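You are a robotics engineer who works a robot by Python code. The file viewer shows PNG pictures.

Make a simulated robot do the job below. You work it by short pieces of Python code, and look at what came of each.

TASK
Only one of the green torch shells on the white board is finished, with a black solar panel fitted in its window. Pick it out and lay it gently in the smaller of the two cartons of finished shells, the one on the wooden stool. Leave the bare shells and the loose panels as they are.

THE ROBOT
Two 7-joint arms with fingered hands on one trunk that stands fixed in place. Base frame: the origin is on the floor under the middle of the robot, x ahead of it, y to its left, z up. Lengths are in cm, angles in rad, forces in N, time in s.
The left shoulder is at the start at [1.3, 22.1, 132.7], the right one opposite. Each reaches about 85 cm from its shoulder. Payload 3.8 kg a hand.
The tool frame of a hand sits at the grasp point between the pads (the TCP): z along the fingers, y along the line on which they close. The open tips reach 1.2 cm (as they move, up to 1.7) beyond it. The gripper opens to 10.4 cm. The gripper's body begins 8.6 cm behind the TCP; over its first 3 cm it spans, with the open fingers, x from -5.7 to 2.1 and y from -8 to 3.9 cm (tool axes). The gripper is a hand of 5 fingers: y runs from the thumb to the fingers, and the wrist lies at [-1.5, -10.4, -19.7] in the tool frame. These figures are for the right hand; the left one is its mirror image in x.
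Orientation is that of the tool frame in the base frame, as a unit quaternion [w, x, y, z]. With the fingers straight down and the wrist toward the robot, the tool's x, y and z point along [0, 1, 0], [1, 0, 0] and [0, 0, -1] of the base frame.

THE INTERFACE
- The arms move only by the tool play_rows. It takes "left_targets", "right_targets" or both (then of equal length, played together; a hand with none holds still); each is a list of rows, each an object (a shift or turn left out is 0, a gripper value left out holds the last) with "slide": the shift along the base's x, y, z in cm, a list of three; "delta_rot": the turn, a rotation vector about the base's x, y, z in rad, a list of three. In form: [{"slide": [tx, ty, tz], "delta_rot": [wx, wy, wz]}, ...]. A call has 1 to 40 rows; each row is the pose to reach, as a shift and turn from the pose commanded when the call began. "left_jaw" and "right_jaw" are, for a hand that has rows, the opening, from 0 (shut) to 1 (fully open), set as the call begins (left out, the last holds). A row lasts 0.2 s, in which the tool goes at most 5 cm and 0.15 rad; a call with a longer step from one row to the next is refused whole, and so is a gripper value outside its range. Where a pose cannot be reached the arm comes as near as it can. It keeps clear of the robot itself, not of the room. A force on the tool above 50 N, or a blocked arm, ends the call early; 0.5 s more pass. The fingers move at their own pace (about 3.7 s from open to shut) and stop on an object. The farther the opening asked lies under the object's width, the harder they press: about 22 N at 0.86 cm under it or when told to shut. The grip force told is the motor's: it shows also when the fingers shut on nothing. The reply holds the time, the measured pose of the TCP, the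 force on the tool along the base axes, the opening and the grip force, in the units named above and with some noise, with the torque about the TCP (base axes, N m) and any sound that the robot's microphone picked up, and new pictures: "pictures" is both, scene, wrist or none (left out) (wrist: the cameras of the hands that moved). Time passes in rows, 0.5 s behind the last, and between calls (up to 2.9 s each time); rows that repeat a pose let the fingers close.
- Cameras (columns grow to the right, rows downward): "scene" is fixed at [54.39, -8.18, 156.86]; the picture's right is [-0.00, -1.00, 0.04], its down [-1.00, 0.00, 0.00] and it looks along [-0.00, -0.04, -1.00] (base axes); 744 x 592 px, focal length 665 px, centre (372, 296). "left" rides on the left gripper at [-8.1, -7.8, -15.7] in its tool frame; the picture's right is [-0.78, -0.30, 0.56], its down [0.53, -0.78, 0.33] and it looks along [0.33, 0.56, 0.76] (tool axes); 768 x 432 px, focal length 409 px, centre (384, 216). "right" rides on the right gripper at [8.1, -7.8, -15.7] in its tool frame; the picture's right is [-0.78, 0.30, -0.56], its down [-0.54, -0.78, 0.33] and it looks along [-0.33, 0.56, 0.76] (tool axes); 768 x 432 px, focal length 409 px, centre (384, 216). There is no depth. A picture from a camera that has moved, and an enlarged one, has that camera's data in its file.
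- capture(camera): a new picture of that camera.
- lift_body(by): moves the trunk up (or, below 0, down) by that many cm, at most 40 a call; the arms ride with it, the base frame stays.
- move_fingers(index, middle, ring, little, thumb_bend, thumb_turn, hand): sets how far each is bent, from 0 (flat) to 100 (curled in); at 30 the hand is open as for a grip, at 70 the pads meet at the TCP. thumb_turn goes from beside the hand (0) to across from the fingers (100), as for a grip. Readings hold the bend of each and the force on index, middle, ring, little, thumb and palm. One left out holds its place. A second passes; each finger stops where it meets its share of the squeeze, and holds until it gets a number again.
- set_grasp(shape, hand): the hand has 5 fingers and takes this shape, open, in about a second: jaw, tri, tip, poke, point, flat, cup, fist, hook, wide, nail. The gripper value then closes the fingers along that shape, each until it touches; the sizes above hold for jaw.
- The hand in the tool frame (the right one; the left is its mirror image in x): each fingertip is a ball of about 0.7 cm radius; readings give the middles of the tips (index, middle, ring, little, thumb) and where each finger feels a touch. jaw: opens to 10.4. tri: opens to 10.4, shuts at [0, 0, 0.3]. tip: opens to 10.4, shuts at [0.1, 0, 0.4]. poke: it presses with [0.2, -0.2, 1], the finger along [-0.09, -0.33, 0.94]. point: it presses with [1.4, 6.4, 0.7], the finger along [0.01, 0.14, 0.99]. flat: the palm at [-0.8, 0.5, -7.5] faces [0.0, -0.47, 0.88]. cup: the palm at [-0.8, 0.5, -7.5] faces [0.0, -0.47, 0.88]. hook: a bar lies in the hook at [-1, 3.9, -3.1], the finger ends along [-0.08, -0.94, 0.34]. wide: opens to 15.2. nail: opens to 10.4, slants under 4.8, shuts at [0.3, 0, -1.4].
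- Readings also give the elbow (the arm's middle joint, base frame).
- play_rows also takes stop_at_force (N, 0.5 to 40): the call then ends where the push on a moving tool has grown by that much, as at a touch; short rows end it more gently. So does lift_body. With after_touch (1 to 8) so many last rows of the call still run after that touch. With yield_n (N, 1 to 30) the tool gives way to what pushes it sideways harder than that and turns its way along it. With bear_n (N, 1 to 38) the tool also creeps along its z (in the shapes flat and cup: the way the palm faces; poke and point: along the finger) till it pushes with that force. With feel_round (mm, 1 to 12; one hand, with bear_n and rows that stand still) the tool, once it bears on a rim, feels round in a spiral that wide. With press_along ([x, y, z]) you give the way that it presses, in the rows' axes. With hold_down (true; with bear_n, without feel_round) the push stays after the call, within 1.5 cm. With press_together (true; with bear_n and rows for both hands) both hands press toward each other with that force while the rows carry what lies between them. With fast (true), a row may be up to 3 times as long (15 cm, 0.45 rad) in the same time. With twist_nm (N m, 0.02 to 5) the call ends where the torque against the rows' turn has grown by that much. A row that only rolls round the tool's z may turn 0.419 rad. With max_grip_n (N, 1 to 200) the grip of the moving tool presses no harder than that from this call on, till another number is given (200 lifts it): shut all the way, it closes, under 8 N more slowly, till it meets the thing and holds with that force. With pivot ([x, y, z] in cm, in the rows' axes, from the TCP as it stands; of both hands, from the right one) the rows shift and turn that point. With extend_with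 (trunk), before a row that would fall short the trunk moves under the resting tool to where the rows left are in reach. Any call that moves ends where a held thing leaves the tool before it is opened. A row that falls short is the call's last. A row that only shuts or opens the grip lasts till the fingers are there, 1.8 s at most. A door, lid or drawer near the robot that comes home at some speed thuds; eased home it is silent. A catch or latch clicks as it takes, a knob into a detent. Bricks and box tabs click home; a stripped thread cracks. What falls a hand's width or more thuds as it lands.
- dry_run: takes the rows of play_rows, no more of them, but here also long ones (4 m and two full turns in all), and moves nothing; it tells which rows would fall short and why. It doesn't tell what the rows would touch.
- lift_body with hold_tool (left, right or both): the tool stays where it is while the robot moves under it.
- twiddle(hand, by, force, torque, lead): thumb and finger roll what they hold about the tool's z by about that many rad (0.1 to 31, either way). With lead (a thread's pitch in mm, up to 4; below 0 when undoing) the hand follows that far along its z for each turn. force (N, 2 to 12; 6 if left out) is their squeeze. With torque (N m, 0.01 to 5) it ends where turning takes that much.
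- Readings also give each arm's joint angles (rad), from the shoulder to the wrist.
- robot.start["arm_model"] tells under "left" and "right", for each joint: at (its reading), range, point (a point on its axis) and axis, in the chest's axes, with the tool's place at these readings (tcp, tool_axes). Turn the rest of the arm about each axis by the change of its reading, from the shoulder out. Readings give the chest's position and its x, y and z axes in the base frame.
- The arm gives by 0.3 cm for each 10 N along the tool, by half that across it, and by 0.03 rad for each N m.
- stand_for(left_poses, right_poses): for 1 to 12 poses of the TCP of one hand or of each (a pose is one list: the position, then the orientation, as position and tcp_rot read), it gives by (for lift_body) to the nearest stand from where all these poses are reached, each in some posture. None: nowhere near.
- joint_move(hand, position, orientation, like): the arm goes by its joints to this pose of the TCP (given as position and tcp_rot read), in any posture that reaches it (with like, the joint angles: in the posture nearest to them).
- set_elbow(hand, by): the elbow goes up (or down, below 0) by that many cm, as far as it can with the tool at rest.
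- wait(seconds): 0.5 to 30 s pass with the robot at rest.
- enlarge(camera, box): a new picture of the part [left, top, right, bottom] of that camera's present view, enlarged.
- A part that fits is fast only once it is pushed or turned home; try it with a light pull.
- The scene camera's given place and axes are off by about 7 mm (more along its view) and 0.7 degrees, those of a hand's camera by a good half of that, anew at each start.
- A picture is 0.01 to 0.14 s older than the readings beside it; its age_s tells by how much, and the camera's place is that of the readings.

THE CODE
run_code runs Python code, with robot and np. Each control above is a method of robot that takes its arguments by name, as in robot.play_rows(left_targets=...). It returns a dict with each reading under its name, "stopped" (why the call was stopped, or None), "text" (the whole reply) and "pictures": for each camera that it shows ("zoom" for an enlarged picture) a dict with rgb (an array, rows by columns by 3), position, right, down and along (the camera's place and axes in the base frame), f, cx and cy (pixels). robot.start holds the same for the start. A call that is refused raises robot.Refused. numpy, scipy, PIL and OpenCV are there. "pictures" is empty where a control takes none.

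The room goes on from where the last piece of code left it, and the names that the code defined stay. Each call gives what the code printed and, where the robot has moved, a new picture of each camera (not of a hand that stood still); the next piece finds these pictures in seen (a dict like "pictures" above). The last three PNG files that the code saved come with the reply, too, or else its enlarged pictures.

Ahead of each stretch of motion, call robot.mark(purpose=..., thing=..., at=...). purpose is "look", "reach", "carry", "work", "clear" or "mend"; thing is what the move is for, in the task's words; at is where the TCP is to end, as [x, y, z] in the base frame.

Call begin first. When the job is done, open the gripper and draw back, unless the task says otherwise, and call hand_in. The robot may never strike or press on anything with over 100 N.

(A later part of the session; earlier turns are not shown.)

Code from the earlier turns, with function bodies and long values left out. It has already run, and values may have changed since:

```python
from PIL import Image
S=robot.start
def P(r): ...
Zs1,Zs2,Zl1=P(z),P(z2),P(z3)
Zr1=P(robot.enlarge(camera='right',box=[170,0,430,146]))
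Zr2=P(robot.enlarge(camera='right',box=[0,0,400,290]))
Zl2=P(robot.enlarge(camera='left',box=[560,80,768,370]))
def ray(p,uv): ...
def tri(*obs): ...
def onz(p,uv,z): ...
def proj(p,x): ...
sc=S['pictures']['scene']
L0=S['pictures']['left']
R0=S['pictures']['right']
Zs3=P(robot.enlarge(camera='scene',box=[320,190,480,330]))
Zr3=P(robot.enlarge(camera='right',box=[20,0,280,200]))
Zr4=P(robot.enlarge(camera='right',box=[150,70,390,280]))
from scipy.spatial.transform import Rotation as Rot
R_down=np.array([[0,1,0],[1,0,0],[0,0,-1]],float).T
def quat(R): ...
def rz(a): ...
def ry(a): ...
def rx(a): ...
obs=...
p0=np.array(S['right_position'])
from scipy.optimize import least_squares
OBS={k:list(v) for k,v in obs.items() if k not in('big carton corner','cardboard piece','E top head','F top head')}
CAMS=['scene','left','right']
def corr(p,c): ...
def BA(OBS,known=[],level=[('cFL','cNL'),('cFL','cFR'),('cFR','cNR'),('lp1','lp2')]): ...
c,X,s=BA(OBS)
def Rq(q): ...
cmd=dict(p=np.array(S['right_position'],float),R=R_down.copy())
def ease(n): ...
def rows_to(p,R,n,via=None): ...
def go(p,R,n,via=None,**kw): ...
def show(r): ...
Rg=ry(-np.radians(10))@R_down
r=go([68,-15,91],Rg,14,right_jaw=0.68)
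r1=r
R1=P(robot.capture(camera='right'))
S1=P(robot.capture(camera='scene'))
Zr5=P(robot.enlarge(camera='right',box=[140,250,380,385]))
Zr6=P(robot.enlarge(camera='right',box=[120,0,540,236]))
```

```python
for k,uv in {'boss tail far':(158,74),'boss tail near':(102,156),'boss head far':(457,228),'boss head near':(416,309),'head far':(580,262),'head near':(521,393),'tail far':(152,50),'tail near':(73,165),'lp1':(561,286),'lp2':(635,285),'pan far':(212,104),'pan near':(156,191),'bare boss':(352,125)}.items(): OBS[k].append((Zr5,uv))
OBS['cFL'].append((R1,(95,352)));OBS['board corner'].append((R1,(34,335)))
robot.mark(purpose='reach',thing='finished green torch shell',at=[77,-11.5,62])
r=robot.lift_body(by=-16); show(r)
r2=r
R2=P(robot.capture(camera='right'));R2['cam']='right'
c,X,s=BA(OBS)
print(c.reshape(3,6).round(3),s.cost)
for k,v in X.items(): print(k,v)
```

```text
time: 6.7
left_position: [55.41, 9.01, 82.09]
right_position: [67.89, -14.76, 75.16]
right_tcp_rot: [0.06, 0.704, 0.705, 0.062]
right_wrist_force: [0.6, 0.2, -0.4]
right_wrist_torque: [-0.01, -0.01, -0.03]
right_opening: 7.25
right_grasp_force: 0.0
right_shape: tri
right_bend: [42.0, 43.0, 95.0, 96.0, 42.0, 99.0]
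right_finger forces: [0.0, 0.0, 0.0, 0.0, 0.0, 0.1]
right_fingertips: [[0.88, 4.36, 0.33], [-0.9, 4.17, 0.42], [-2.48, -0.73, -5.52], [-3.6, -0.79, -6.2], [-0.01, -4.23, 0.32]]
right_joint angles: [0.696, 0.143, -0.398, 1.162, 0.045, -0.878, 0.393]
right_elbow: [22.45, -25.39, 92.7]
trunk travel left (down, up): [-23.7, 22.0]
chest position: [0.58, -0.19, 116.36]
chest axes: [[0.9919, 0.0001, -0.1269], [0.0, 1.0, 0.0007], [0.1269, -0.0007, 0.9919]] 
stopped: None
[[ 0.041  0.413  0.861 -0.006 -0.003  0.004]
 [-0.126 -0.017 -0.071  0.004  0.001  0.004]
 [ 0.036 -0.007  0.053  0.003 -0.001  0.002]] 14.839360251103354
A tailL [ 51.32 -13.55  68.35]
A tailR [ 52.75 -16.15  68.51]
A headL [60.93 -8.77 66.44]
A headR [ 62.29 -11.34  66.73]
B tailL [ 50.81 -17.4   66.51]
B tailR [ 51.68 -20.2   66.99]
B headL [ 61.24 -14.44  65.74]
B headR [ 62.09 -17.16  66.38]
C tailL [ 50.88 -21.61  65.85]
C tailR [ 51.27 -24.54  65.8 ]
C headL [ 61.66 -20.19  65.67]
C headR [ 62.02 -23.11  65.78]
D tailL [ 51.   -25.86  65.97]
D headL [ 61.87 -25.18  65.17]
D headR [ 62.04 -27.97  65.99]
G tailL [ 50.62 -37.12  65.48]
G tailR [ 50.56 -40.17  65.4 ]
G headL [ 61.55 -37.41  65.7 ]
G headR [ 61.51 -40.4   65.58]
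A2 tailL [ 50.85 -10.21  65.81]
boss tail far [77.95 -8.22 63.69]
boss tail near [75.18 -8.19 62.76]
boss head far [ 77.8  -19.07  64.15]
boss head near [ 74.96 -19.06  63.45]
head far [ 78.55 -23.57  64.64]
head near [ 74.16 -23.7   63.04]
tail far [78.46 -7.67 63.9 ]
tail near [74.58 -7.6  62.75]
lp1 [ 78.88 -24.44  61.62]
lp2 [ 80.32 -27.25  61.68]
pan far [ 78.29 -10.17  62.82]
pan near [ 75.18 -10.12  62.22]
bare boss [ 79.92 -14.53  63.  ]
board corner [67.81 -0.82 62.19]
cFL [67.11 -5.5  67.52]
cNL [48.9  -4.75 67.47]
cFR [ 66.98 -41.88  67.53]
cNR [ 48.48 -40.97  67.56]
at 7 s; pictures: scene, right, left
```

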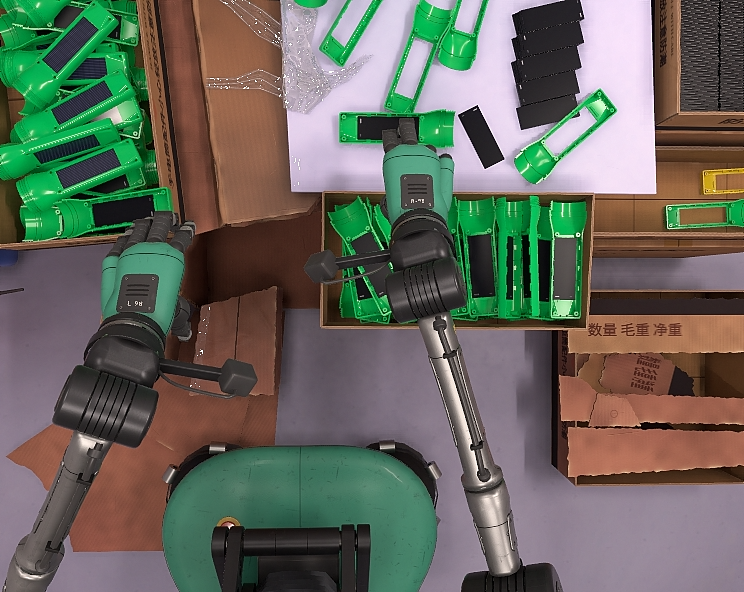

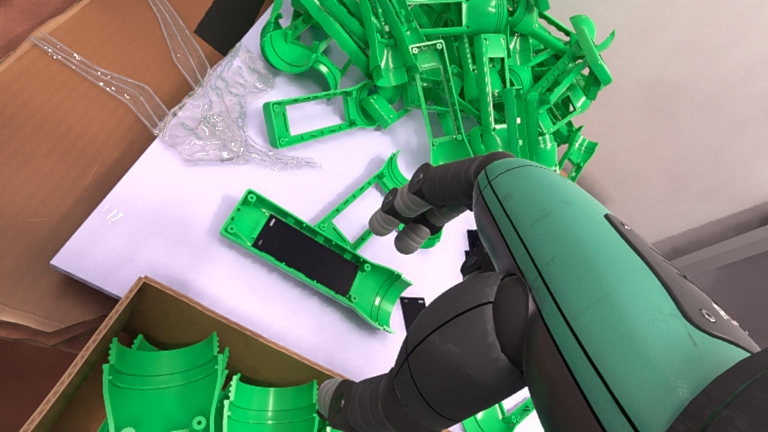

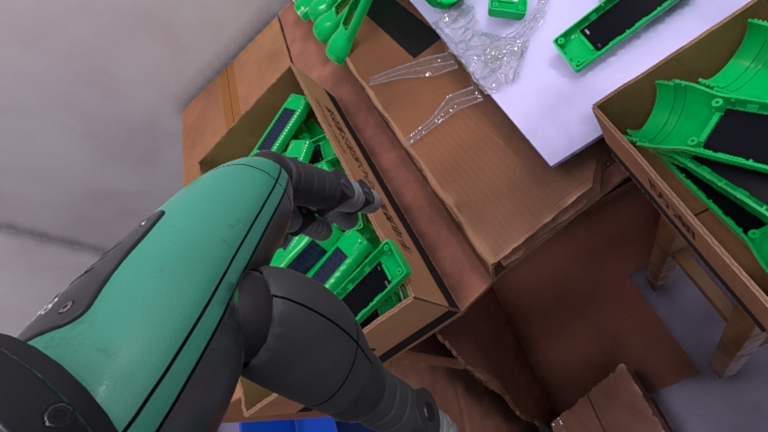

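```python
Zr7=P(robot.enlarge(camera='right',box=[180,180,464,340]));Zr7['cam']='right'
Zl3=P(robot.enlarge(camera='left',box=[500,0,768,180]));Zl3['cam']='left'
S2=P(robot.capture(camera='scene'));S2['cam']='scene'
def crop(p,cx,cy,h,k):
    im=Image.fromarray(p['rgb']).crop((cx-h,cy-h,cx+h,cy+h)).resize((2*h*k,2*h*k),Image.BICUBIC)
    q=dict(p);q['f']=p['f']*k;q['cx']=(p['cx']-(cx-h))*k;q['cy']=(p['cy']-(cy-h))*k;q['rgb']=np.array(im);return q
CR=[crop(sc,720,518,40,4),crop(S1,439,162,40,4),crop(S2,416,191,40,4),crop(sc,65,297,40,4),crop(S2,136,292,40,4)]
W=Image.new('RGB',(960,640))
for i,q in enumerate(CR): W.paste(Image.fromarray(q['rgb']),((i%3)*320,(i//3)*320))
Image.fromarray(Zr7['rgb']).save('a.png');Image.fromarray(Zl3['rgb']).save('b.png');W.save('c.png')
```

```text
at 7 s; pictures: a.png, b.png, c.png
```

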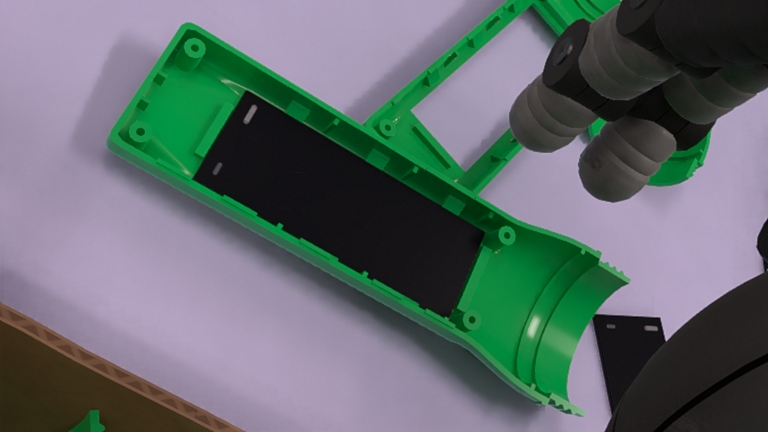

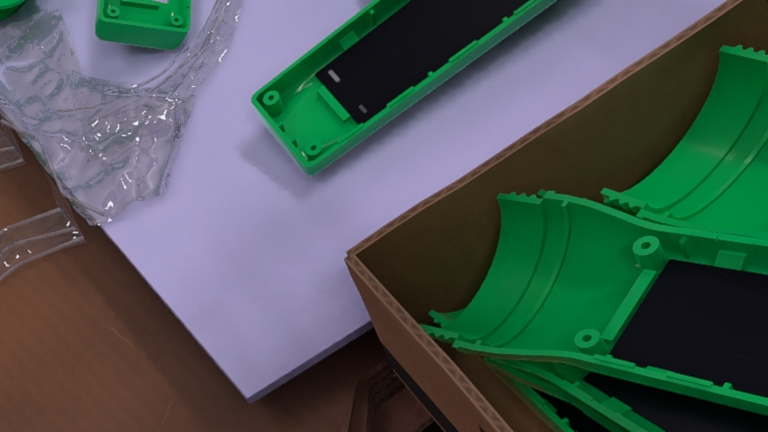

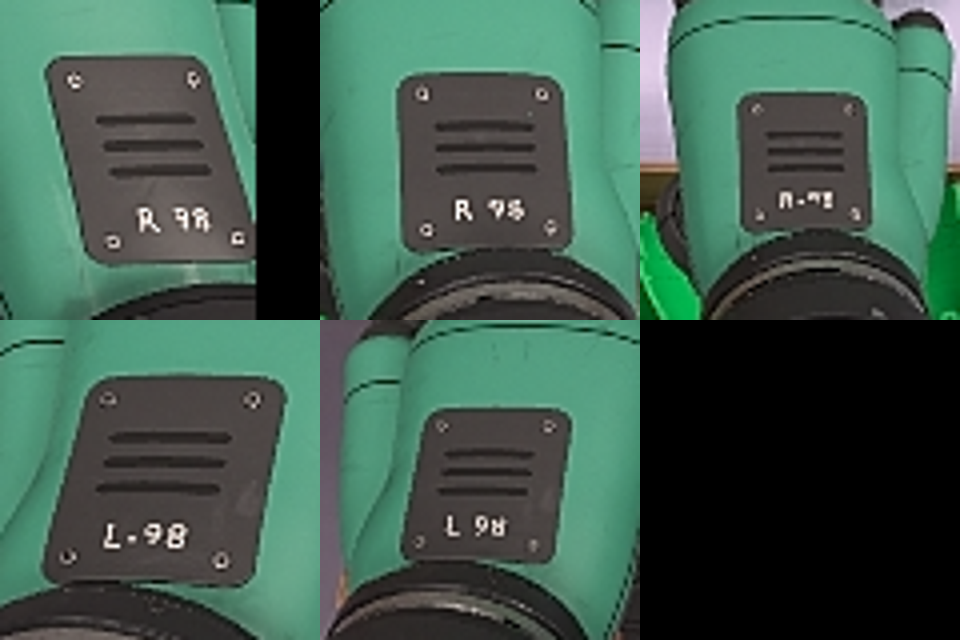

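```python
for k,uv in {'boss tail far':(194,48),'boss tail near':(140,131),'boss head far':(507,236),'boss head near':(472,320),'head far':(630,280),'head near':(583,414),'tail far':(187,22),'tail near':(107,141),'lp1':(592,315),'lp2':(661,318),'pan far':(246,90),'bare boss':(388,127)}.items(): OBS[k].append((Zr7,uv))
for k,uv in {'boss tail far':(271,98),'boss tail near':(313,150),'pan far':(315,75),'pan near':(359,125),'board corner':(247,399),'cFL':(347,253),'A headL':(587,338),'A headR':(646,246)}.items(): OBS[k].append((Zl3,uv))
OBS['cFL'].append((R2,(141,276)));OBS['board corner'].append((R2,(50,262)));OBS['A headR'].append((R2,(200,423)))
scr=[[(75,80),(194,79),(113,242),(238,238)],[(102,94),(222,94),(107,230),(231,229)],[(117,109),(210,110),(120,215),(216,214)],[(253,80),(108,80),(221,241),(68,236)],[(229,106),(121,106),(214,225),(100,221)]]
poses=[(S['right_position'],S['right_tcp_rot'],1),(r1['right_position'],r1['right_tcp_rot'],1),(r2['right_position'],r2['right_tcp_rot'],1),(S['left_position'],S['left_tcp_rot'],-1),(r2['left_position'],r2['left_tcp_rot'],-1)]
def BA2(OBS,known=[],level=[('cFL','cNL'),('cFL','cFR'),('cFR','cNR'),('lp1','lp2')]):
    ks=list(OBS); X0=np.array([tri(*OBS[k])[0] for k in ks])
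    sig=np.array([.6,.6,1.0]+[.010]*3+([.35]*3+[.006]*3)*2)
    views=sorted({(p['cam'],)+tuple(np.round(np.array(p['position'])/3)) for k in ks for p,_ in OBS[k] if p['cam']!='scene'});nv=len(views)
    T0=np.array([[0,0,-11],[-2,0,-11],[0,-2,-13],[-2,-2,-13]],float)
    def f(v):
        c=v[:18];T=v[18:30].reshape(4,3);D=v[30:30+3*nv].reshape(nv,3);X=v[30+3*nv:].reshape(-1,3);r=list(c/sig)+list(D.ravel()/0.06);cache={}
        def C(p):
            if id(p) not in cache:
                q=corr(p,c);key=(p['cam'],)+tuple(np.round(np.array(p['position'])/3))
                if key in views:q['position']=q['position']+D[views.index(key)]
                cache[id(p)]=q
            return cache[id(p)]
        for k,x in zip(ks,X):
            for p,uv in OBS[k]: r+=list((proj(C(p),x)-uv)/np.hypot(1.0,p['f']*0.001))
        for q,sv,(pp,qq,m) in zip(CR,scr,poses):
            for t,uv in zip(T,sv): r+=list((proj(C(q),np.array(pp)+Rq(qq)@(t*[m,1,1]))-uv)/6)
        for p,uv,x,s in known: r+=list((proj(C(p),x)-uv)/s)
        for a,b in level: r.append((X[ks.index(a),2]-X[ks.index(b),2])/0.15)
        return np.array(r)
    s=least_squares(f,np.r_[np.zeros(18),T0.ravel(),np.zeros(3*nv),X0.ravel()],loss='soft_l1',x_scale=np.r_[sig,np.ones(12+3*nv+X0.size)],max_nfev=60)
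    return s.x[:18],dict(zip(ks,s.x[30+3*nv:].reshape(-1,3).round(2))),s
c,X,s=BA2(OBS)
print(c.reshape(3,6).round(3),s.cost,s.x[18:30].round(2))
for k,v in X.items(): print(k,v)
for t in r2['right_fingertips']:
    x=np.array(r2['right_position'])+Rq(r2['right_tcp_rot'])@t; print(proj(corr(Zr7,c),x).round(),proj(corr(R2,c),x).round())
```

```text
[[ 0.516 -0.073  0.876 -0.012 -0.005 -0.001]
 [-0.063 -0.001 -0.287  0.003  0.003  0.001]
 [ 0.04   0.17   0.005  0.005  0.001 -0.003]] 30.64172336048074 [ -0.11  -0.29 -11.53  -2.54  -0.29 -11.57  -0.07  -2.99 -13.04  -2.55
  -2.92 -13.1 ]
A tailL [ 51.23 -13.85  68.56]
A tailR [ 52.67 -16.43  68.72]
A headL [60.81 -9.05 66.61]
A headR [ 62.17 -11.62  66.94]
B tailL [ 50.74 -17.7   66.74]
B tailR [ 51.62 -20.48  67.24]
B headL [ 61.13 -14.7   65.95]
B headR [ 61.98 -17.4   66.59]
C tailL [ 50.82 -21.88  66.11]
C tailR [ 51.22 -24.8   66.08]
C headL [ 61.56 -20.42  65.9 ]
C headR [ 61.94 -23.33  66.02]
D tailL [ 50.96 -26.11  66.24]
D headL [ 61.79 -25.39  65.42]
D headR [ 61.98 -28.17  66.24]
G tailL [ 50.64 -37.32  65.75]
G tailR [ 50.6  -40.37  65.7 ]
G headL [ 61.53 -37.57  65.98]
G headR [ 61.51 -40.54  65.87]
A2 tailL [ 50.75 -10.54  66.02]
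boss tail far [77.74 -8.42 63.89]
boss tail near [74.93 -8.4  63.14]
boss head far [ 77.61 -19.24  64.41]
boss head near [ 74.79 -19.24  63.7 ]
head far [ 78.37 -23.72  64.92]
head near [ 73.94 -23.8   63.57]
tail far [78.26 -7.87 64.07]
tail near [74.44 -7.84 62.78]
lp1 [ 78.71 -24.58  61.89]
lp2 [ 80.13 -27.38  62.  ]
pan far [ 78.06 -10.36  63.09]
pan near [ 74.93 -10.3   62.63]
bare boss [ 79.7  -14.72  63.25]
board corner [67.77 -1.07 61.83]
cFL [66.87 -5.73 67.9 ]
cNL [48.74 -4.99 67.84]
cFR [ 66.94 -41.98  67.87]
cNR [ 48.52 -41.15  67.88]
[553.  98.] [385. 216.]
[617. 155.] [408. 237.]
[868. 370.] [501. 317.]
[961. 403.] [536. 329.]
[434. 561.] [340. 388.]
at 7 s; pictures: none, as the robot has not moved
```

```python
cmd['p']=np.array(r2['right_position'],float)
Rg=ry(-np.radians(12))@R_down
G=np.array([76.3,-11.8,63.45])
Rp=rz(np.radians(97.7))@Rg
print(robot.stand_for(right_poses=[list(G)+quat(Rg),[75,-11.8,72]+quat(Rg),[54.5,-22.9,67.5]+quat(Rp)])['text'])
def row(p,R): return dict(slide=[float(a) for a in np.array(p)-cmd['p']],delta_rot=[float(a) for a in Rot.from_matrix(R@cmd['R'].T).as_rotvec()])
print(robot.dry_run(right_targets=[row([75.5,-11.8,69],Rg),row(G,Rg)])['text'])
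print(robot.dry_run(right_targets=[row([54.5,-22.9,73],Rp),row([54.5,-22.9,67.5],Rp)])['text'])
```

```text
by: -20.0
right hand would fall short: row 1, 2 (row 1: the arm is stretched; short by 2.6 cm and 0.0 rad; the last pose is in reach with the trunk moved by -15.0 cm; with extend_with the robot looks for a place from which the rows are in reach)
right fingertips at the last pose, as now bent (base frame): [[80.7, -10.9, 63.8], [80.6, -12.7, 63.8], [74.6, -14.3, 68.5], [74.4, -15.4, 69.2], [72.3, -11.8, 62.1]]
right hand would fall short: row 2 (row 2: the arm is stretched; short by 2.6 cm and 0.0 rad; the last pose is in reach with the trunk moved by -10.0 cm; with extend_with the robot looks for a place from which the rows are in reach)
right fingertips at the last pose, as now bent (base frame): [[53.2, -18.8, 67.8], [55.0, -18.7, 67.8], [57.4, -24.4, 72.6], [58.5, -24.5, 73.2], [55.2, -27.0, 66.1]]
at 7 s; pictures: scene
```

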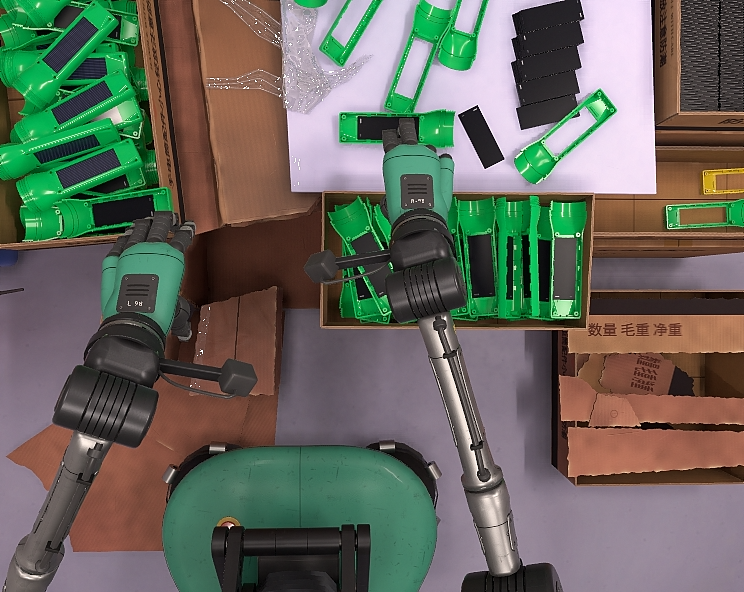

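```python
robot.mark(purpose='reach',thing='finished green torch shell',at=list(G))
r=robot.lift_body(by=-18,hold_tool='both'); show(r)
cmd['p']=np.array(r['right_position'],float)
print(robot.dry_run(right_targets=[row([76,-11.8,67.5],Rg),row(G,Rg),row([75,-11.8,73],Rg),row([54.5,-22.9,73],Rp),row([54.5,-22.9,67],Rp)])['text'])
```

```text
time: 9.5
left_position: [55.35, 8.87, 81.83]
left hand out of reach, approached as far as the arm can: row 1
right_position: [68.06, -14.89, 75.17]
right_tcp_rot: [0.061, 0.704, 0.705, 0.063]
right_wrist_force: [0.0, 0.1, -0.3]
right_wrist_torque: [0.01, 0.02, 0.03]
right_opening: 7.25
right_grasp_force: 0.0
right_shape: tri
right_bend: [42.0, 43.0, 95.0, 96.0, 42.0, 99.0]
right_finger forces: [0.0, 0.0, 0.1, 0.0, 0.0, 0.1]
right_fingertips: [[0.88, 4.36, 0.33], [-0.9, 4.17, 0.42], [-2.48, -0.73, -5.52], [-3.6, -0.79, -6.2], [-0.01, -4.23, 0.32]]
right_joint angles: [0.866, 0.197, -0.323, 1.712, 0.094, -1.381, 0.349]
right_elbow: [27.13, -26.75, 77.27]
trunk travel left (down, up): [-10.2, 35.5]
chest position: [6.27, -0.12, 101.57]
chest axes: [[0.9472, 0.0002, -0.3207], [0.0, 1.0, 0.0007], [0.3207, -0.0007, 0.9472]] 
stopped: None
every row is in reach
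right fingertips at the last pose, as now bent (base frame): [[53.0, -18.7, 67.3], [54.8, -18.5, 67.3], [57.2, -24.3, 72.0], [58.3, -24.4, 72.7], [55.0, -26.9, 65.6]]
at 9 s; pictures: scene
```

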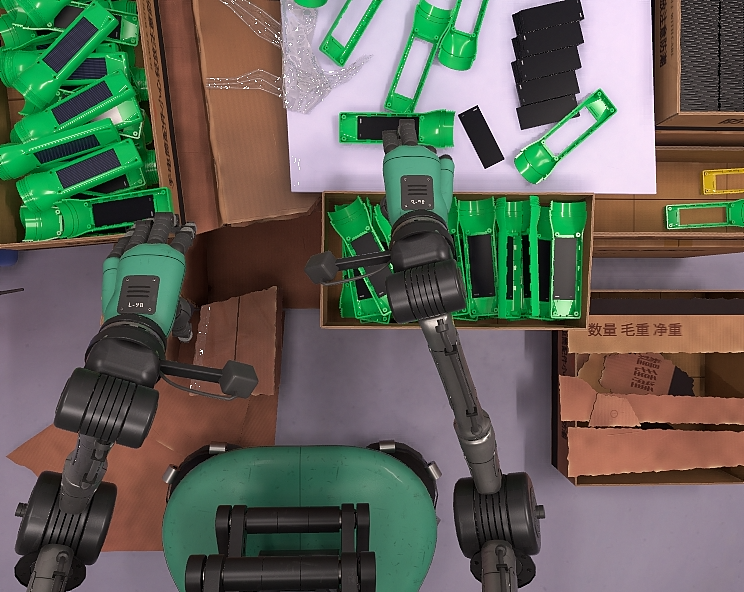

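```python
robot.mark(purpose='reach',thing='finished green torch shell',at=list(G))
r=go([76.0,-11.8,66.8],Rg,9,via=[75,-12,74],right_jaw=0.55); show(r); r3=r
Zr8=P(robot.enlarge(camera='right',box=[190,190,510,432]));Zr8['cam']='right'
for k in ['boss tail far','boss tail near','boss head far','boss head near','tail far','tail near','pan far','pan near','bare boss']:
    print(k,proj(corr(Zr8,c),X[k]).round())
for t in r['right_fingertips']:
    x=np.array(r['right_position'])+Rq(r['right_tcp_rot'])@t; print(x.round(2),proj(corr(Zr8,c),x).round())
Zl4=P(robot.enlarge(camera='left',box=[520,0,700,100]));Zl4['cam']='left'
for t in r['right_fingertips']:
    x=np.array(r['right_position'])+Rq(r['right_tcp_rot'])@t; print(proj(corr(Zl4,c),x).round())
```

```text
time: 11.7
left_position: [55.46, 8.95, 81.86]
right_position: [75.99, -11.79, 66.6]
right_tcp_rot: [0.073, 0.704, 0.703, 0.073]
right_wrist_force: [0.0, -0.1, 0.4]
right_wrist_torque: [0.0, 0.02, -0.03]
right_opening: 5.7
right_grasp_force: 0.1
right_shape: tri
right_bend: [48.0, 48.0, 95.0, 96.0, 48.0, 100.0]
right_finger forces: [0.0, 0.1, 0.0, 0.0, 0.1, 0.0]
right_fingertips: [[0.9, 3.54, 0.37], [-0.81, 3.6, 0.4], [-2.48, -0.73, -5.52], [-3.6, -0.79, -6.2], [0.04, -3.63, 0.23]]
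right_joint angles: [1.093, 0.222, -0.637, 1.175, 0.148, -0.977, 0.576]
right_elbow: [31.74, -26.9, 80.98]
right joints allow a turn about the tool's z of: [1.222, -1.222]
trunk travel left (down, up): [-10.2, 35.5]
chest position: [6.26, -0.03, 101.54]
chest axes: [[0.9468, 0.0003, -0.3217], [0.0, 1.0, 0.0008], [0.3217, -0.0007, 0.9468]] 
stopped: None
boss tail far [297. 107.]
boss tail near [249. 198.]
boss head far [580. 271.]
boss head near [559. 360.]
tail far [290.  81.]
tail near [217. 208.]
pan far [341. 143.]
pan near [300. 236.]
bare boss [463. 167.]
[ 79.53 -10.9   66.96] [441.  58.]
[ 79.59 -12.61  66.95] [485.  87.]
[ 74.14 -14.27  71.85] [661. 213.]
[ 73.94 -15.39  72.51] [722. 236.]
[ 72.48 -11.74  65.63] [380. 314.]
[200. -50.]
[ 273. -108.]
[ 495. -262.]
[ 566. -342.]
[450. 138.]
at 12 s; pictures: scene, right, 103_zoom.png, 104_zoom.png
```

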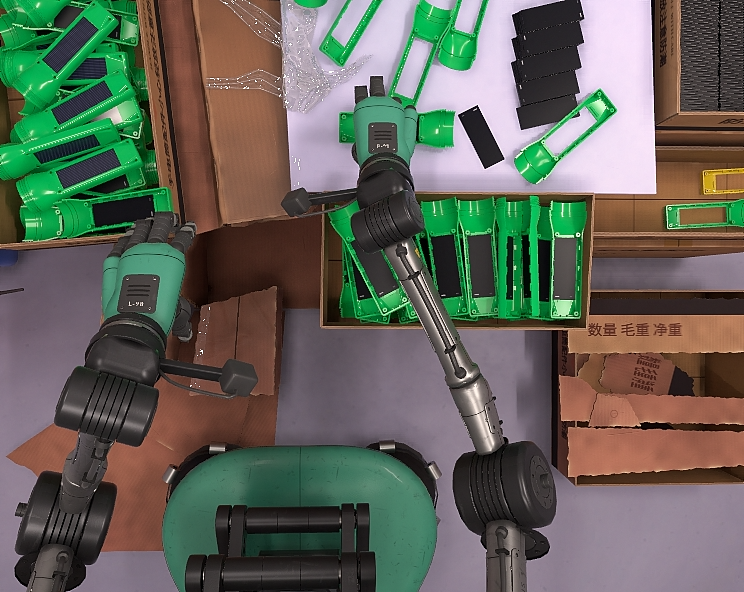

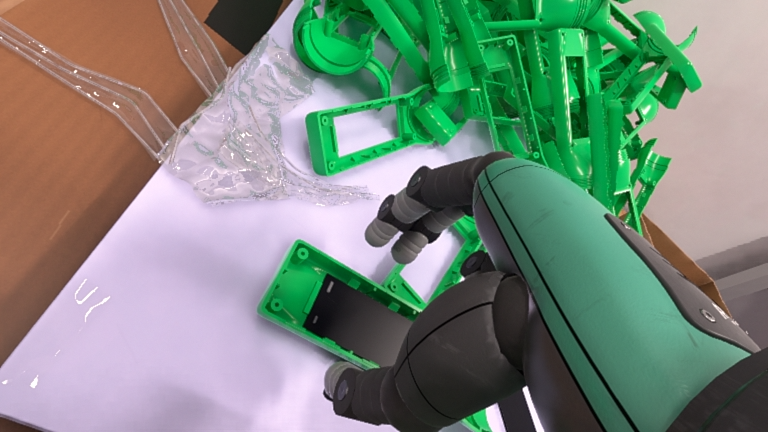

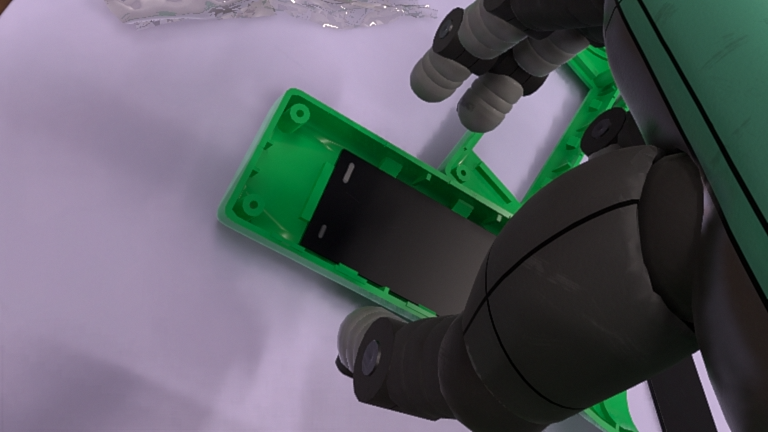

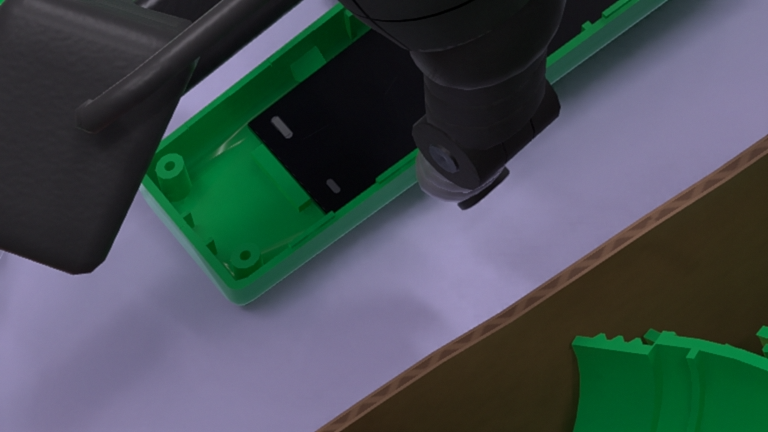

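```python
for k,uv in {'boss tail far':(299,114),'boss tail near':(253,205),'pan far':(344,149),'pan near':(301,242),'bare boss':(464,173)}.items(): OBS[k].append((Zr8,uv))
for k,uv in {'boss tail far':(170,166),'boss tail near':(245,257),'pan far':(247,124),'pan near':(326,213)}.items(): OBS[k].append((Zl4,uv))
c,X,s=BA2(OBS)
print(c.reshape(3,6).round(3),s.cost)
for k in ['boss tail far','boss tail near','boss head far','boss head near','tail far','tail near','pan far','pan near','bare boss','lp1','board corner']: print(k,X[k])
C=lambda p:corr(p,c)
print('thumb',tri((C(Zr8),(370,337)),(C(Zl4),(456,163))))
print('nail corner',tri((C(Zr8),(337,360)),(C(Zl4),(462,207))))
print('bare corner',tri((C(Zr8),(443,168)),(C(Zr7),(364,126)),(C(Zr5),(330,125))))
```

```text
[[ 0.482 -0.004  0.944 -0.013 -0.004 -0.001]
 [-0.043  0.005 -0.227  0.003  0.005  0.002]
 [ 0.016  0.099 -0.054  0.003  0.002 -0.004]] 38.97218160335915
boss tail far [77.59 -8.43 63.94]
boss tail near [74.76 -8.41 63.28]
boss head far [ 77.49 -19.24  64.42]
boss head near [ 74.67 -19.24  63.72]
tail far [78.13 -7.89 64.11]
tail near [74.31 -7.85 62.83]
pan far [ 77.89 -10.36  63.19]
pan near [ 74.81 -10.29  62.69]
bare boss [ 79.57 -14.73  63.26]
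lp1 [ 78.58 -24.58  61.91]
board corner [67.63 -1.1  61.91]
thumb (array([ 71.83, -11.54,  65.64]), [0.06, 0.06])
nail corner (array([ 71.34, -11.27,  64.95]), [0.02, 0.02])
bare corner (array([ 79.34, -14.06,  63.1 ]), [0.02, 0.03, 0.01])
at 12 s; pictures: none, as the robot has not moved
```

```python
G=np.array([76.2,-11.65,63.45])
robot.mark(purpose='reach',thing='finished green torch shell',at=list(G))
r=go(G,Rg,9,stop_at_force=3); show(r); r4=r
def tips(r): return np.array([np.array(r['right_position'])+Rq(r['right_tcp_rot'])@t for t in r['right_fingertips']]).round(2)
print(tips(r))
Zr9=P(robot.enlarge(camera='right',box=[200,170,520,412]));Zr9['cam']='right'
Zl5=P(robot.enlarge(camera='left',box=[520,0,700,100]));Zl5['cam']='left'
```

```text
time: 13.9
left_position: [55.44, 8.96, 81.84]
right_position: [76.12, -11.61, 64.01]
right_tcp_rot: [0.072, 0.703, 0.703, 0.072]
right_wrist_force: [0.0, -0.4, 0.9]
right_wrist_torque: [0.02, -0.02, 0.01]
right_opening: 5.71
right_grasp_force: 0.1
right_shape: tri
right_bend: [48.0, 48.0, 95.0, 96.0, 48.0, 100.0]
right_finger forces: [0.1, 0.1, 0.1, 0.0, 0.4, 0.1]
right_fingertips: [[0.9, 3.54, 0.37], [-0.81, 3.6, 0.4], [-2.48, -0.73, -5.52], [-3.6, -0.79, -6.2], [0.05, -3.74, 0.29]]
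right_touch: [-, -, -, -, [0.42, -4.1, 1.19]]
right_joint angles: [1.08, 0.197, -0.642, 1.101, 0.124, -0.909, 0.585]
right_elbow: [31.59, -26.07, 81.03]
right joints allow a turn about the tool's z of: [1.047, -1.047]
trunk travel left (down, up): [-10.1, 35.5]
chest position: [6.24, -0.02, 101.53]
chest axes: [[0.9469, 0.0003, -0.3216], [0.0, 1.0, 0.0007], [0.3216, -0.0007, 0.9469]]
stopped in row 8 (right hand): the force on the tool changed by as much as was asked; the commanded pose now lies on the row's line, as far along as the tool got 
stopped: stopped in row 8 (right hand): the force on the tool changed by as much as was asked; the commanded pose now lies on the row's line, as far along as the tool got
[[ 79.66 -10.71  64.37]
 [ 79.73 -12.42  64.35]
 [ 74.29 -14.09  69.27]
 [ 74.09 -15.21  69.92]
 [ 72.52 -11.56  62.97]]
at 14 s; pictures: scene, right, 107_zoom.png, 108_zoom.png
```

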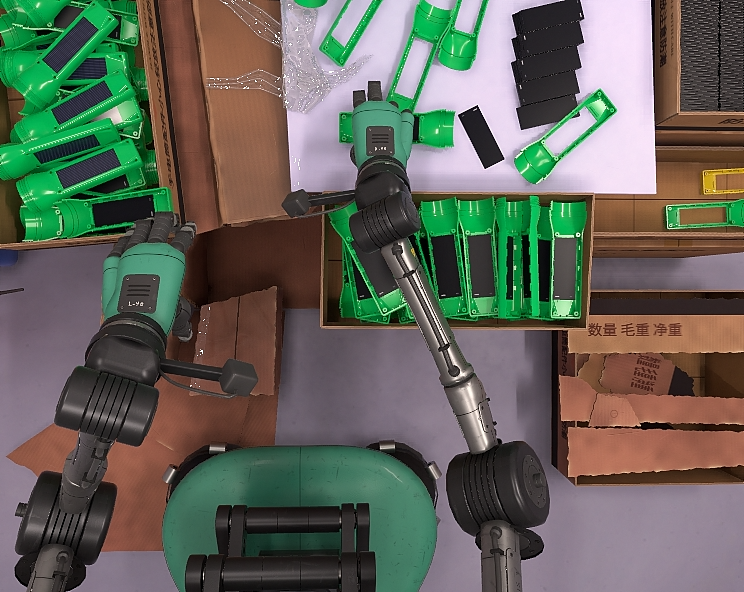

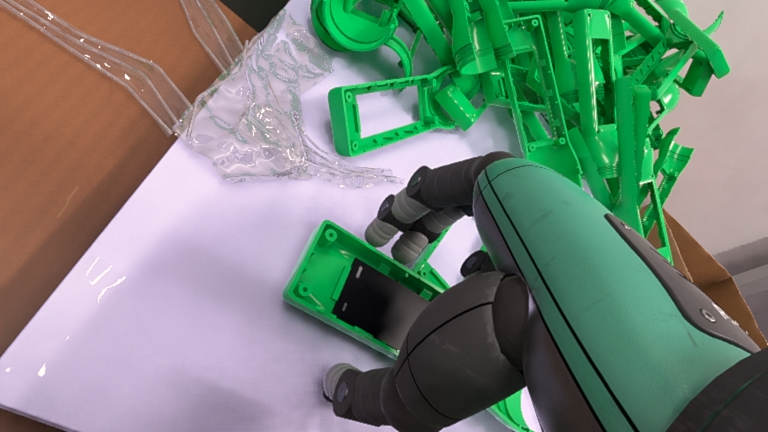

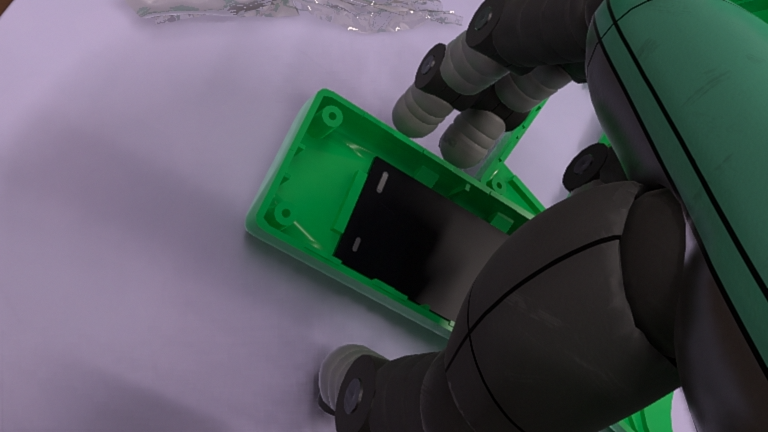

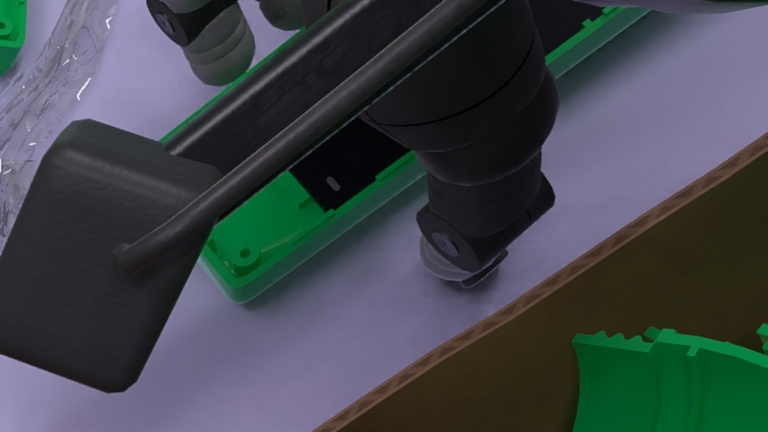

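```python
Rg=ry(-np.radians(7))@R_down
G=np.array([76.2,-11.65,63.52])
robot.mark(purpose='reach',thing='finished green torch shell',at=list(G))
r=go([76.2,-11.65,63.66],Rg,2); print(r['right_wrist_force'],r['right_finger forces'],r.get('right_touch'),tips(r))
if max(r['right_finger forces'][:2])<0.5:
    r=go(G,Rg,7,right_jaw=0.0,max_grip_n=7.5); show(r); r5=r
    print(tips(r))
Zr10=P(robot.enlarge(camera='right',box=[200,170,520,412]));Zr10['cam']='right'
Zl6=P(robot.enlarge(camera='left',box=[520,0,700,100]));Zl6['cam']='left'
```

```text
[0.4, 0.8, 0.3] [0.0, 0.0, 0.0, 0.1, 0.7, 0.0] [None, None, None, None, [0.33, -4.06, 1.28]] [[ 79.79 -10.83  63.81]
 [ 79.85 -12.54  63.78]
 [ 74.82 -14.22  69.11]
 [ 74.67 -15.35  69.77]
 [ 72.7  -11.76  63.  ]]
time: 17.4
left_position: [55.42, 8.96, 81.85]
right_position: [76.11, -11.77, 63.66]
right_tcp_rot: [0.043, 0.705, 0.706, 0.046]
right_wrist_force: [-0.6, 0.6, 2.0]
right_wrist_torque: [-0.03, 0.02, 0.0]
right_opening: 3.79
right_grasp_force: 7.6
right_shape: tri
right_bend: [56.0, 56.0, 100.0, 100.0, 55.0, 100.0]
right_finger forces: [3.4, 3.5, 0.1, 0.0, 7.2, 0.0]
right_fingertips: [[0.94, 2.5, 0.37], [-0.9, 2.58, 0.45], [-2.49, -0.48, -6.5], [-3.71, -0.53, -7.0], [0.06, -2.74, 0.3]]
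right_touch: [[0.81, 1.99, 0.39], [-0.85, 2.1, 0.41], -, -, [0.05, -2.21, 0.36]]
right_joint angles: [1.134, 0.169, -0.635, 1.014, 0.194, -0.951, 0.525]
right_elbow: [33.03, -25.2, 81.9]
right joints allow a turn about the tool's z of: [0.873, -1.047]
trunk travel left (down, up): [-10.1, 35.5]
chest position: [6.21, -0.01, 101.55]
chest axes: [[0.947, 0.0002, -0.3212], [0.0, 1.0, 0.0006], [0.3212, -0.0006, 0.947]] 
stopped: None
[[ 78.64 -10.83  63.61]
 [ 78.73 -12.67  63.53]
 [ 74.82 -14.29  70.04]
 [ 74.71 -15.51  70.52]
 [ 73.43 -11.71  63.02]]
at 17 s; pictures: scene, right, 112_zoom.png, 113_zoom.png
```

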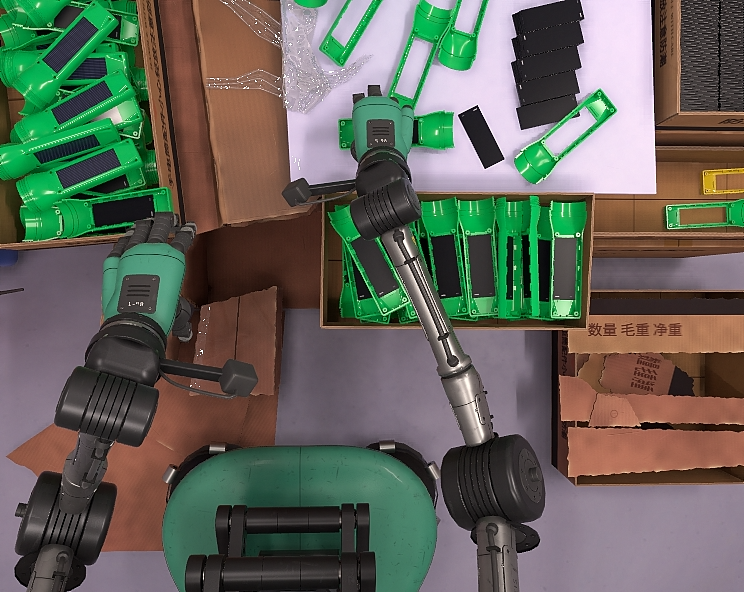

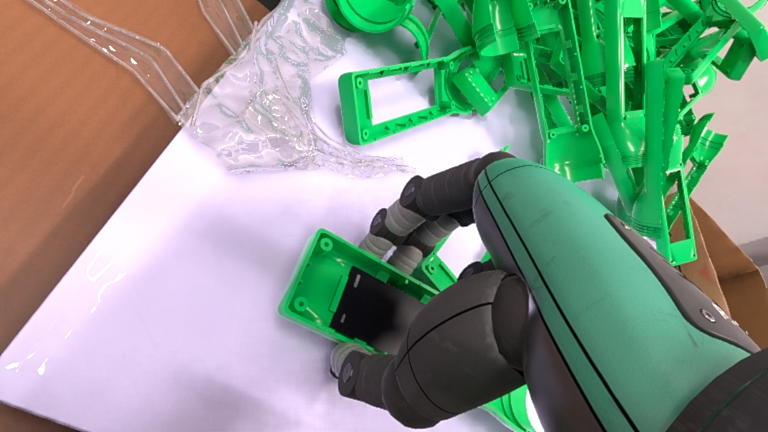

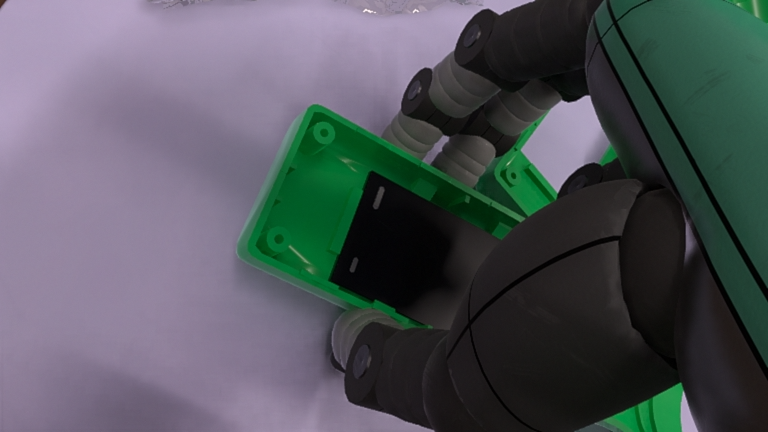

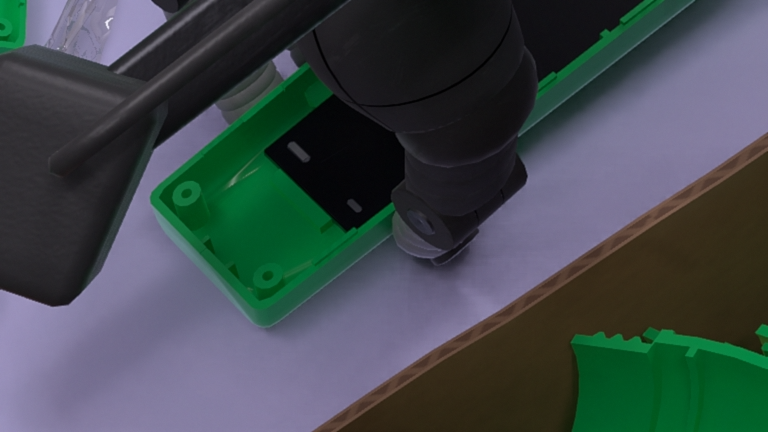

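```python
Zr10['cam']='right'
for nm,a,b in (('tf',(323,132),(187,194)),('tn',(279,238),(268,276)),('pf',(371,170),(264,150)),('pn',(330,279),(347,231))):
    x,e=tri((C(Zr10),a),(C(Zl6),b)); print(nm,x,e,(Rq(r5['right_tcp_rot']).T@(x-r5['right_position'])).round(2))
robot.mark(purpose='carry',thing='finished green torch shell',at=[54.3,-23,67.5])
r=go([74.5,-12,73.5],Rg,9,via=[76.2,-11.65,69],max_grip_n=10); show(r); r6=r
Zr11=P(robot.enlarge(camera='right',box=[240,190,560,432]));Zr11['cam']='right'
Zs4=P(robot.enlarge(camera='scene',box=[320,60,520,200]));Zs4['cam']='scene'
```

```text
tf [77.19 -8.47 63.3 ] [0.02, 0.02] [3.3  1.03 0.51]
tn [74.14 -8.54 63.02] [0.03, 0.03] [ 3.23 -2.03  0.4 ]
pf [ 77.31 -10.31  62.83] [0.02, 0.02] [1.45 1.09 0.98]
pn [ 73.87 -10.17  63.03] [0.02, 0.02] [ 1.6  -2.3   0.35]
time: 19.8
left_position: [55.46, 8.95, 81.83]
right_position: [74.4, -12.19, 73.49]
right_tcp_rot: [0.044, 0.705, 0.706, 0.046]
right_wrist_force: [0.0, 0.6, -0.4]
right_wrist_torque: [0.01, 0.03, 0.01]
right_opening: 3.64
right_grasp_force: 9.8
right_shape: tri
right_bend: [56.0, 56.0, 100.0, 100.0, 56.0, 100.0]
right_finger forces: [4.6, 4.2, 0.0, 0.0, 9.0, 0.0]
right_fingertips: [[0.94, 2.5, 0.37], [-0.9, 2.58, 0.45], [-2.48, -0.44, -6.55], [-3.71, -0.53, -7.0], [0.06, -2.74, 0.3]]
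right_touch: [[0.87, 2.01, 0.38], [-0.9, 2.08, 0.43], -, -, [0.1, -2.2, 0.36]]
right_joint angles: [1.161, 0.236, -0.579, 1.307, 0.244, -1.237, 0.501]
right_elbow: [33.04, -27.33, 82.93]
right joints allow a turn about the tool's z of: [1.222, -1.396]
trunk travel left (down, up): [-10.1, 35.5]
chest position: [6.26, -0.03, 101.54]
chest axes: [[0.9468, 0.0002, -0.3218], [0.0, 1.0, 0.0008], [0.3218, -0.0007, 0.9468]] 
stopped: None
at 20 s; pictures: scene, right, 116_zoom.png, 117_zoom.png
```

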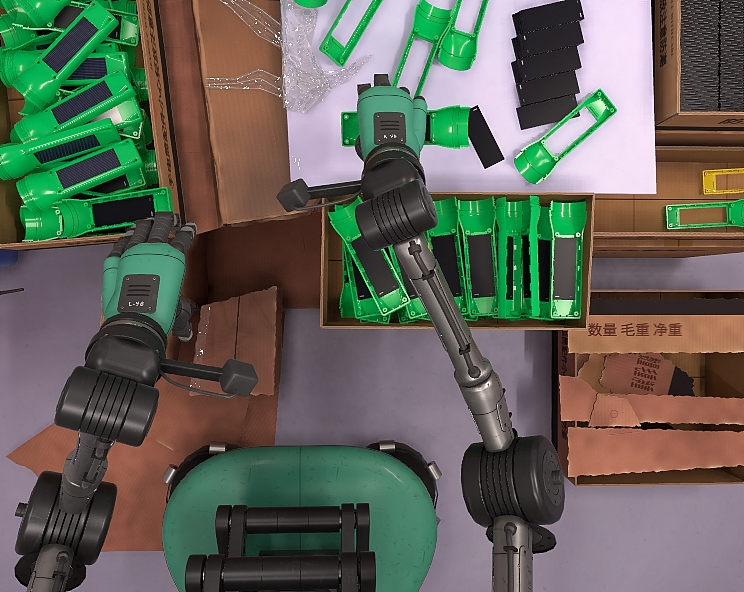

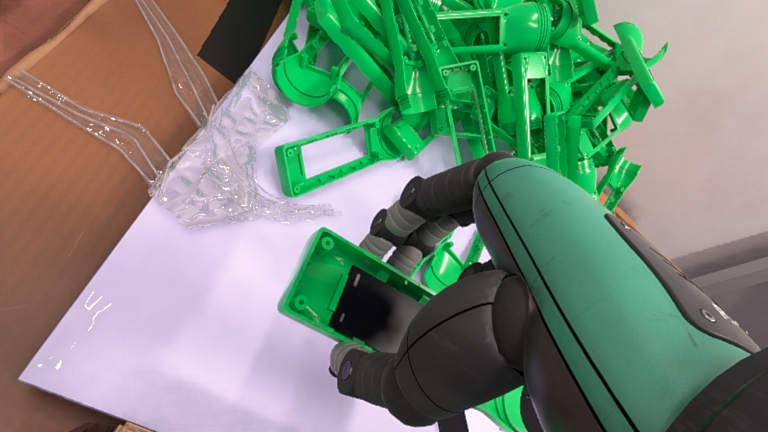

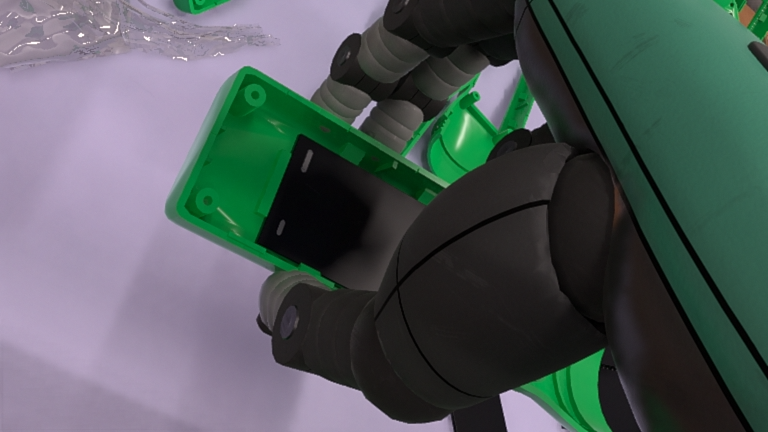

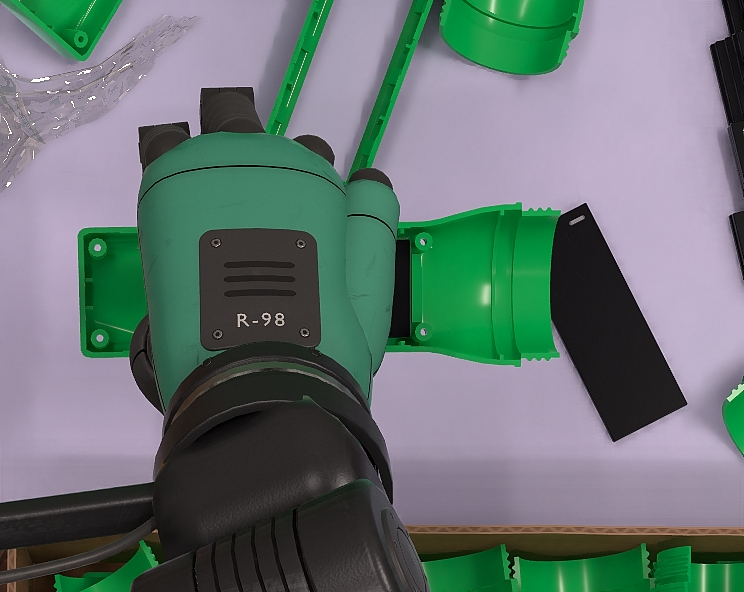

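```python
M={'tL':[0,1.455,0],'tR':[0,-1.455,0],'hL':[10.83,1.455,0],'hR':[10.83,-1.455,0],'eL':[15.38,2.32,0.05],'eR':[15.38,-2.32,0.05],'pL':[1.87,1.56,-.72],'pR':[1.87,-1.56,-.72]}
def fitshell(ob,x0):
    def f(v):
        R=Rot.from_rotvec(v[3:]).as_matrix()
        return np.concatenate([(proj(C(p),v[:3]+R@np.array(M[k]))-uv)/np.hypot(1,p['f']*.001) for p,k,uv in ob])
    s=least_squares(f,x0,loss='soft_l1');return s.x[:3],Rot.from_rotvec(s.x[3:]).as_matrix(),s.fun.round(1)
ps,Rs,e=fitshell([(Zs4,'tL',(98,247)),(Zs4,'tR',(100,338)),(Zs4,'hL',(423,242)),(Zs4,'hR',(423,332)),(Zs4,'eL',(560,210)),(Zs4,'eR',(560,358)),(Zr11,'tL',(255,96)),(Zr11,'tR',(208,200)),(Zr11,'pL',(299,133)),(Zr11,'pR',(256,243))],[74.4,-9,73.5,0,0,-1.57])
print(ps,Rs.round(3),e)
Rt=Rq(r6['right_tcp_rot']);pt=np.array(r6['right_position'])
p_ts=Rt.T@(ps-pt);R_ts=Rt.T@Rs;print(p_ts,R_ts.round(3))
for n in 'BCG':
    a=[X[n+' '+k] for k in('tailL','tailR','headL','headR')]
    o=(a[0]+a[1])/2;u=(a[2]+a[3])/2-o;print(n,o,u,np.degrees(np.arctan2(u[1],u[0])),(a[0]+a[2]-a[1]-a[3])/2)
for k in X:
    if k[0] in 'BCDc': print(k,X[k])
```

```text
[73.76659135 -8.80730073 73.55929589] [[ 0.026  0.987 -0.159]
 [-0.999  0.022 -0.031]
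 [-0.027  0.16   0.987]] [-0.1 -0.9 -0.1 -1.2 -0.1 -0.1 -0.1 -0.2 -0.6  1.4 -1.2 -0.7 -0.5 -0.2
 -0.5  0.6  0.8  0.8  0.9 -0.3]
[ 3.38388    -0.61530446 -0.13935331] [[-0.999  0.02  -0.028]
 [ 0.021  0.999 -0.033]
 [ 0.027 -0.033 -0.999]]
B [ 51.08  -19.085  67.075] [10.365  3.025 -0.755] 16.269756304267286 [-0.865  2.735 -0.565]
C [ 50.93  -23.325  66.175] [10.71   1.455 -0.16 ] 7.7365163404515505 [-0.39   2.905 -0.05 ]
G [ 50.53 -38.81  65.82] [10.885 -0.21   0.185] -1.1052477012763204 [0.035 3.    0.085]
B tailL [ 50.64 -17.7   66.83]
B tailR [ 51.52 -20.47  67.32]
B headL [ 61.02 -14.71  66.  ]
B headR [ 61.87 -17.41  66.64]
C tailL [ 50.73 -21.87  66.19]
C tailR [ 51.13 -24.78  66.16]
C headL [ 61.45 -20.42  65.95]
C headR [ 61.83 -23.32  66.08]
D tailL [ 50.87 -26.1   66.33]
D headL [ 61.68 -25.38  65.48]
D headR [ 61.87 -28.15  66.3 ]
cFL [66.75 -5.74 67.95]
cNL [48.69 -4.98 67.9 ]
cFR [ 66.83 -41.94  67.93]
cNR [ 48.44 -41.12  67.95]
at 20 s; pictures: none, as the robot has not moved
```

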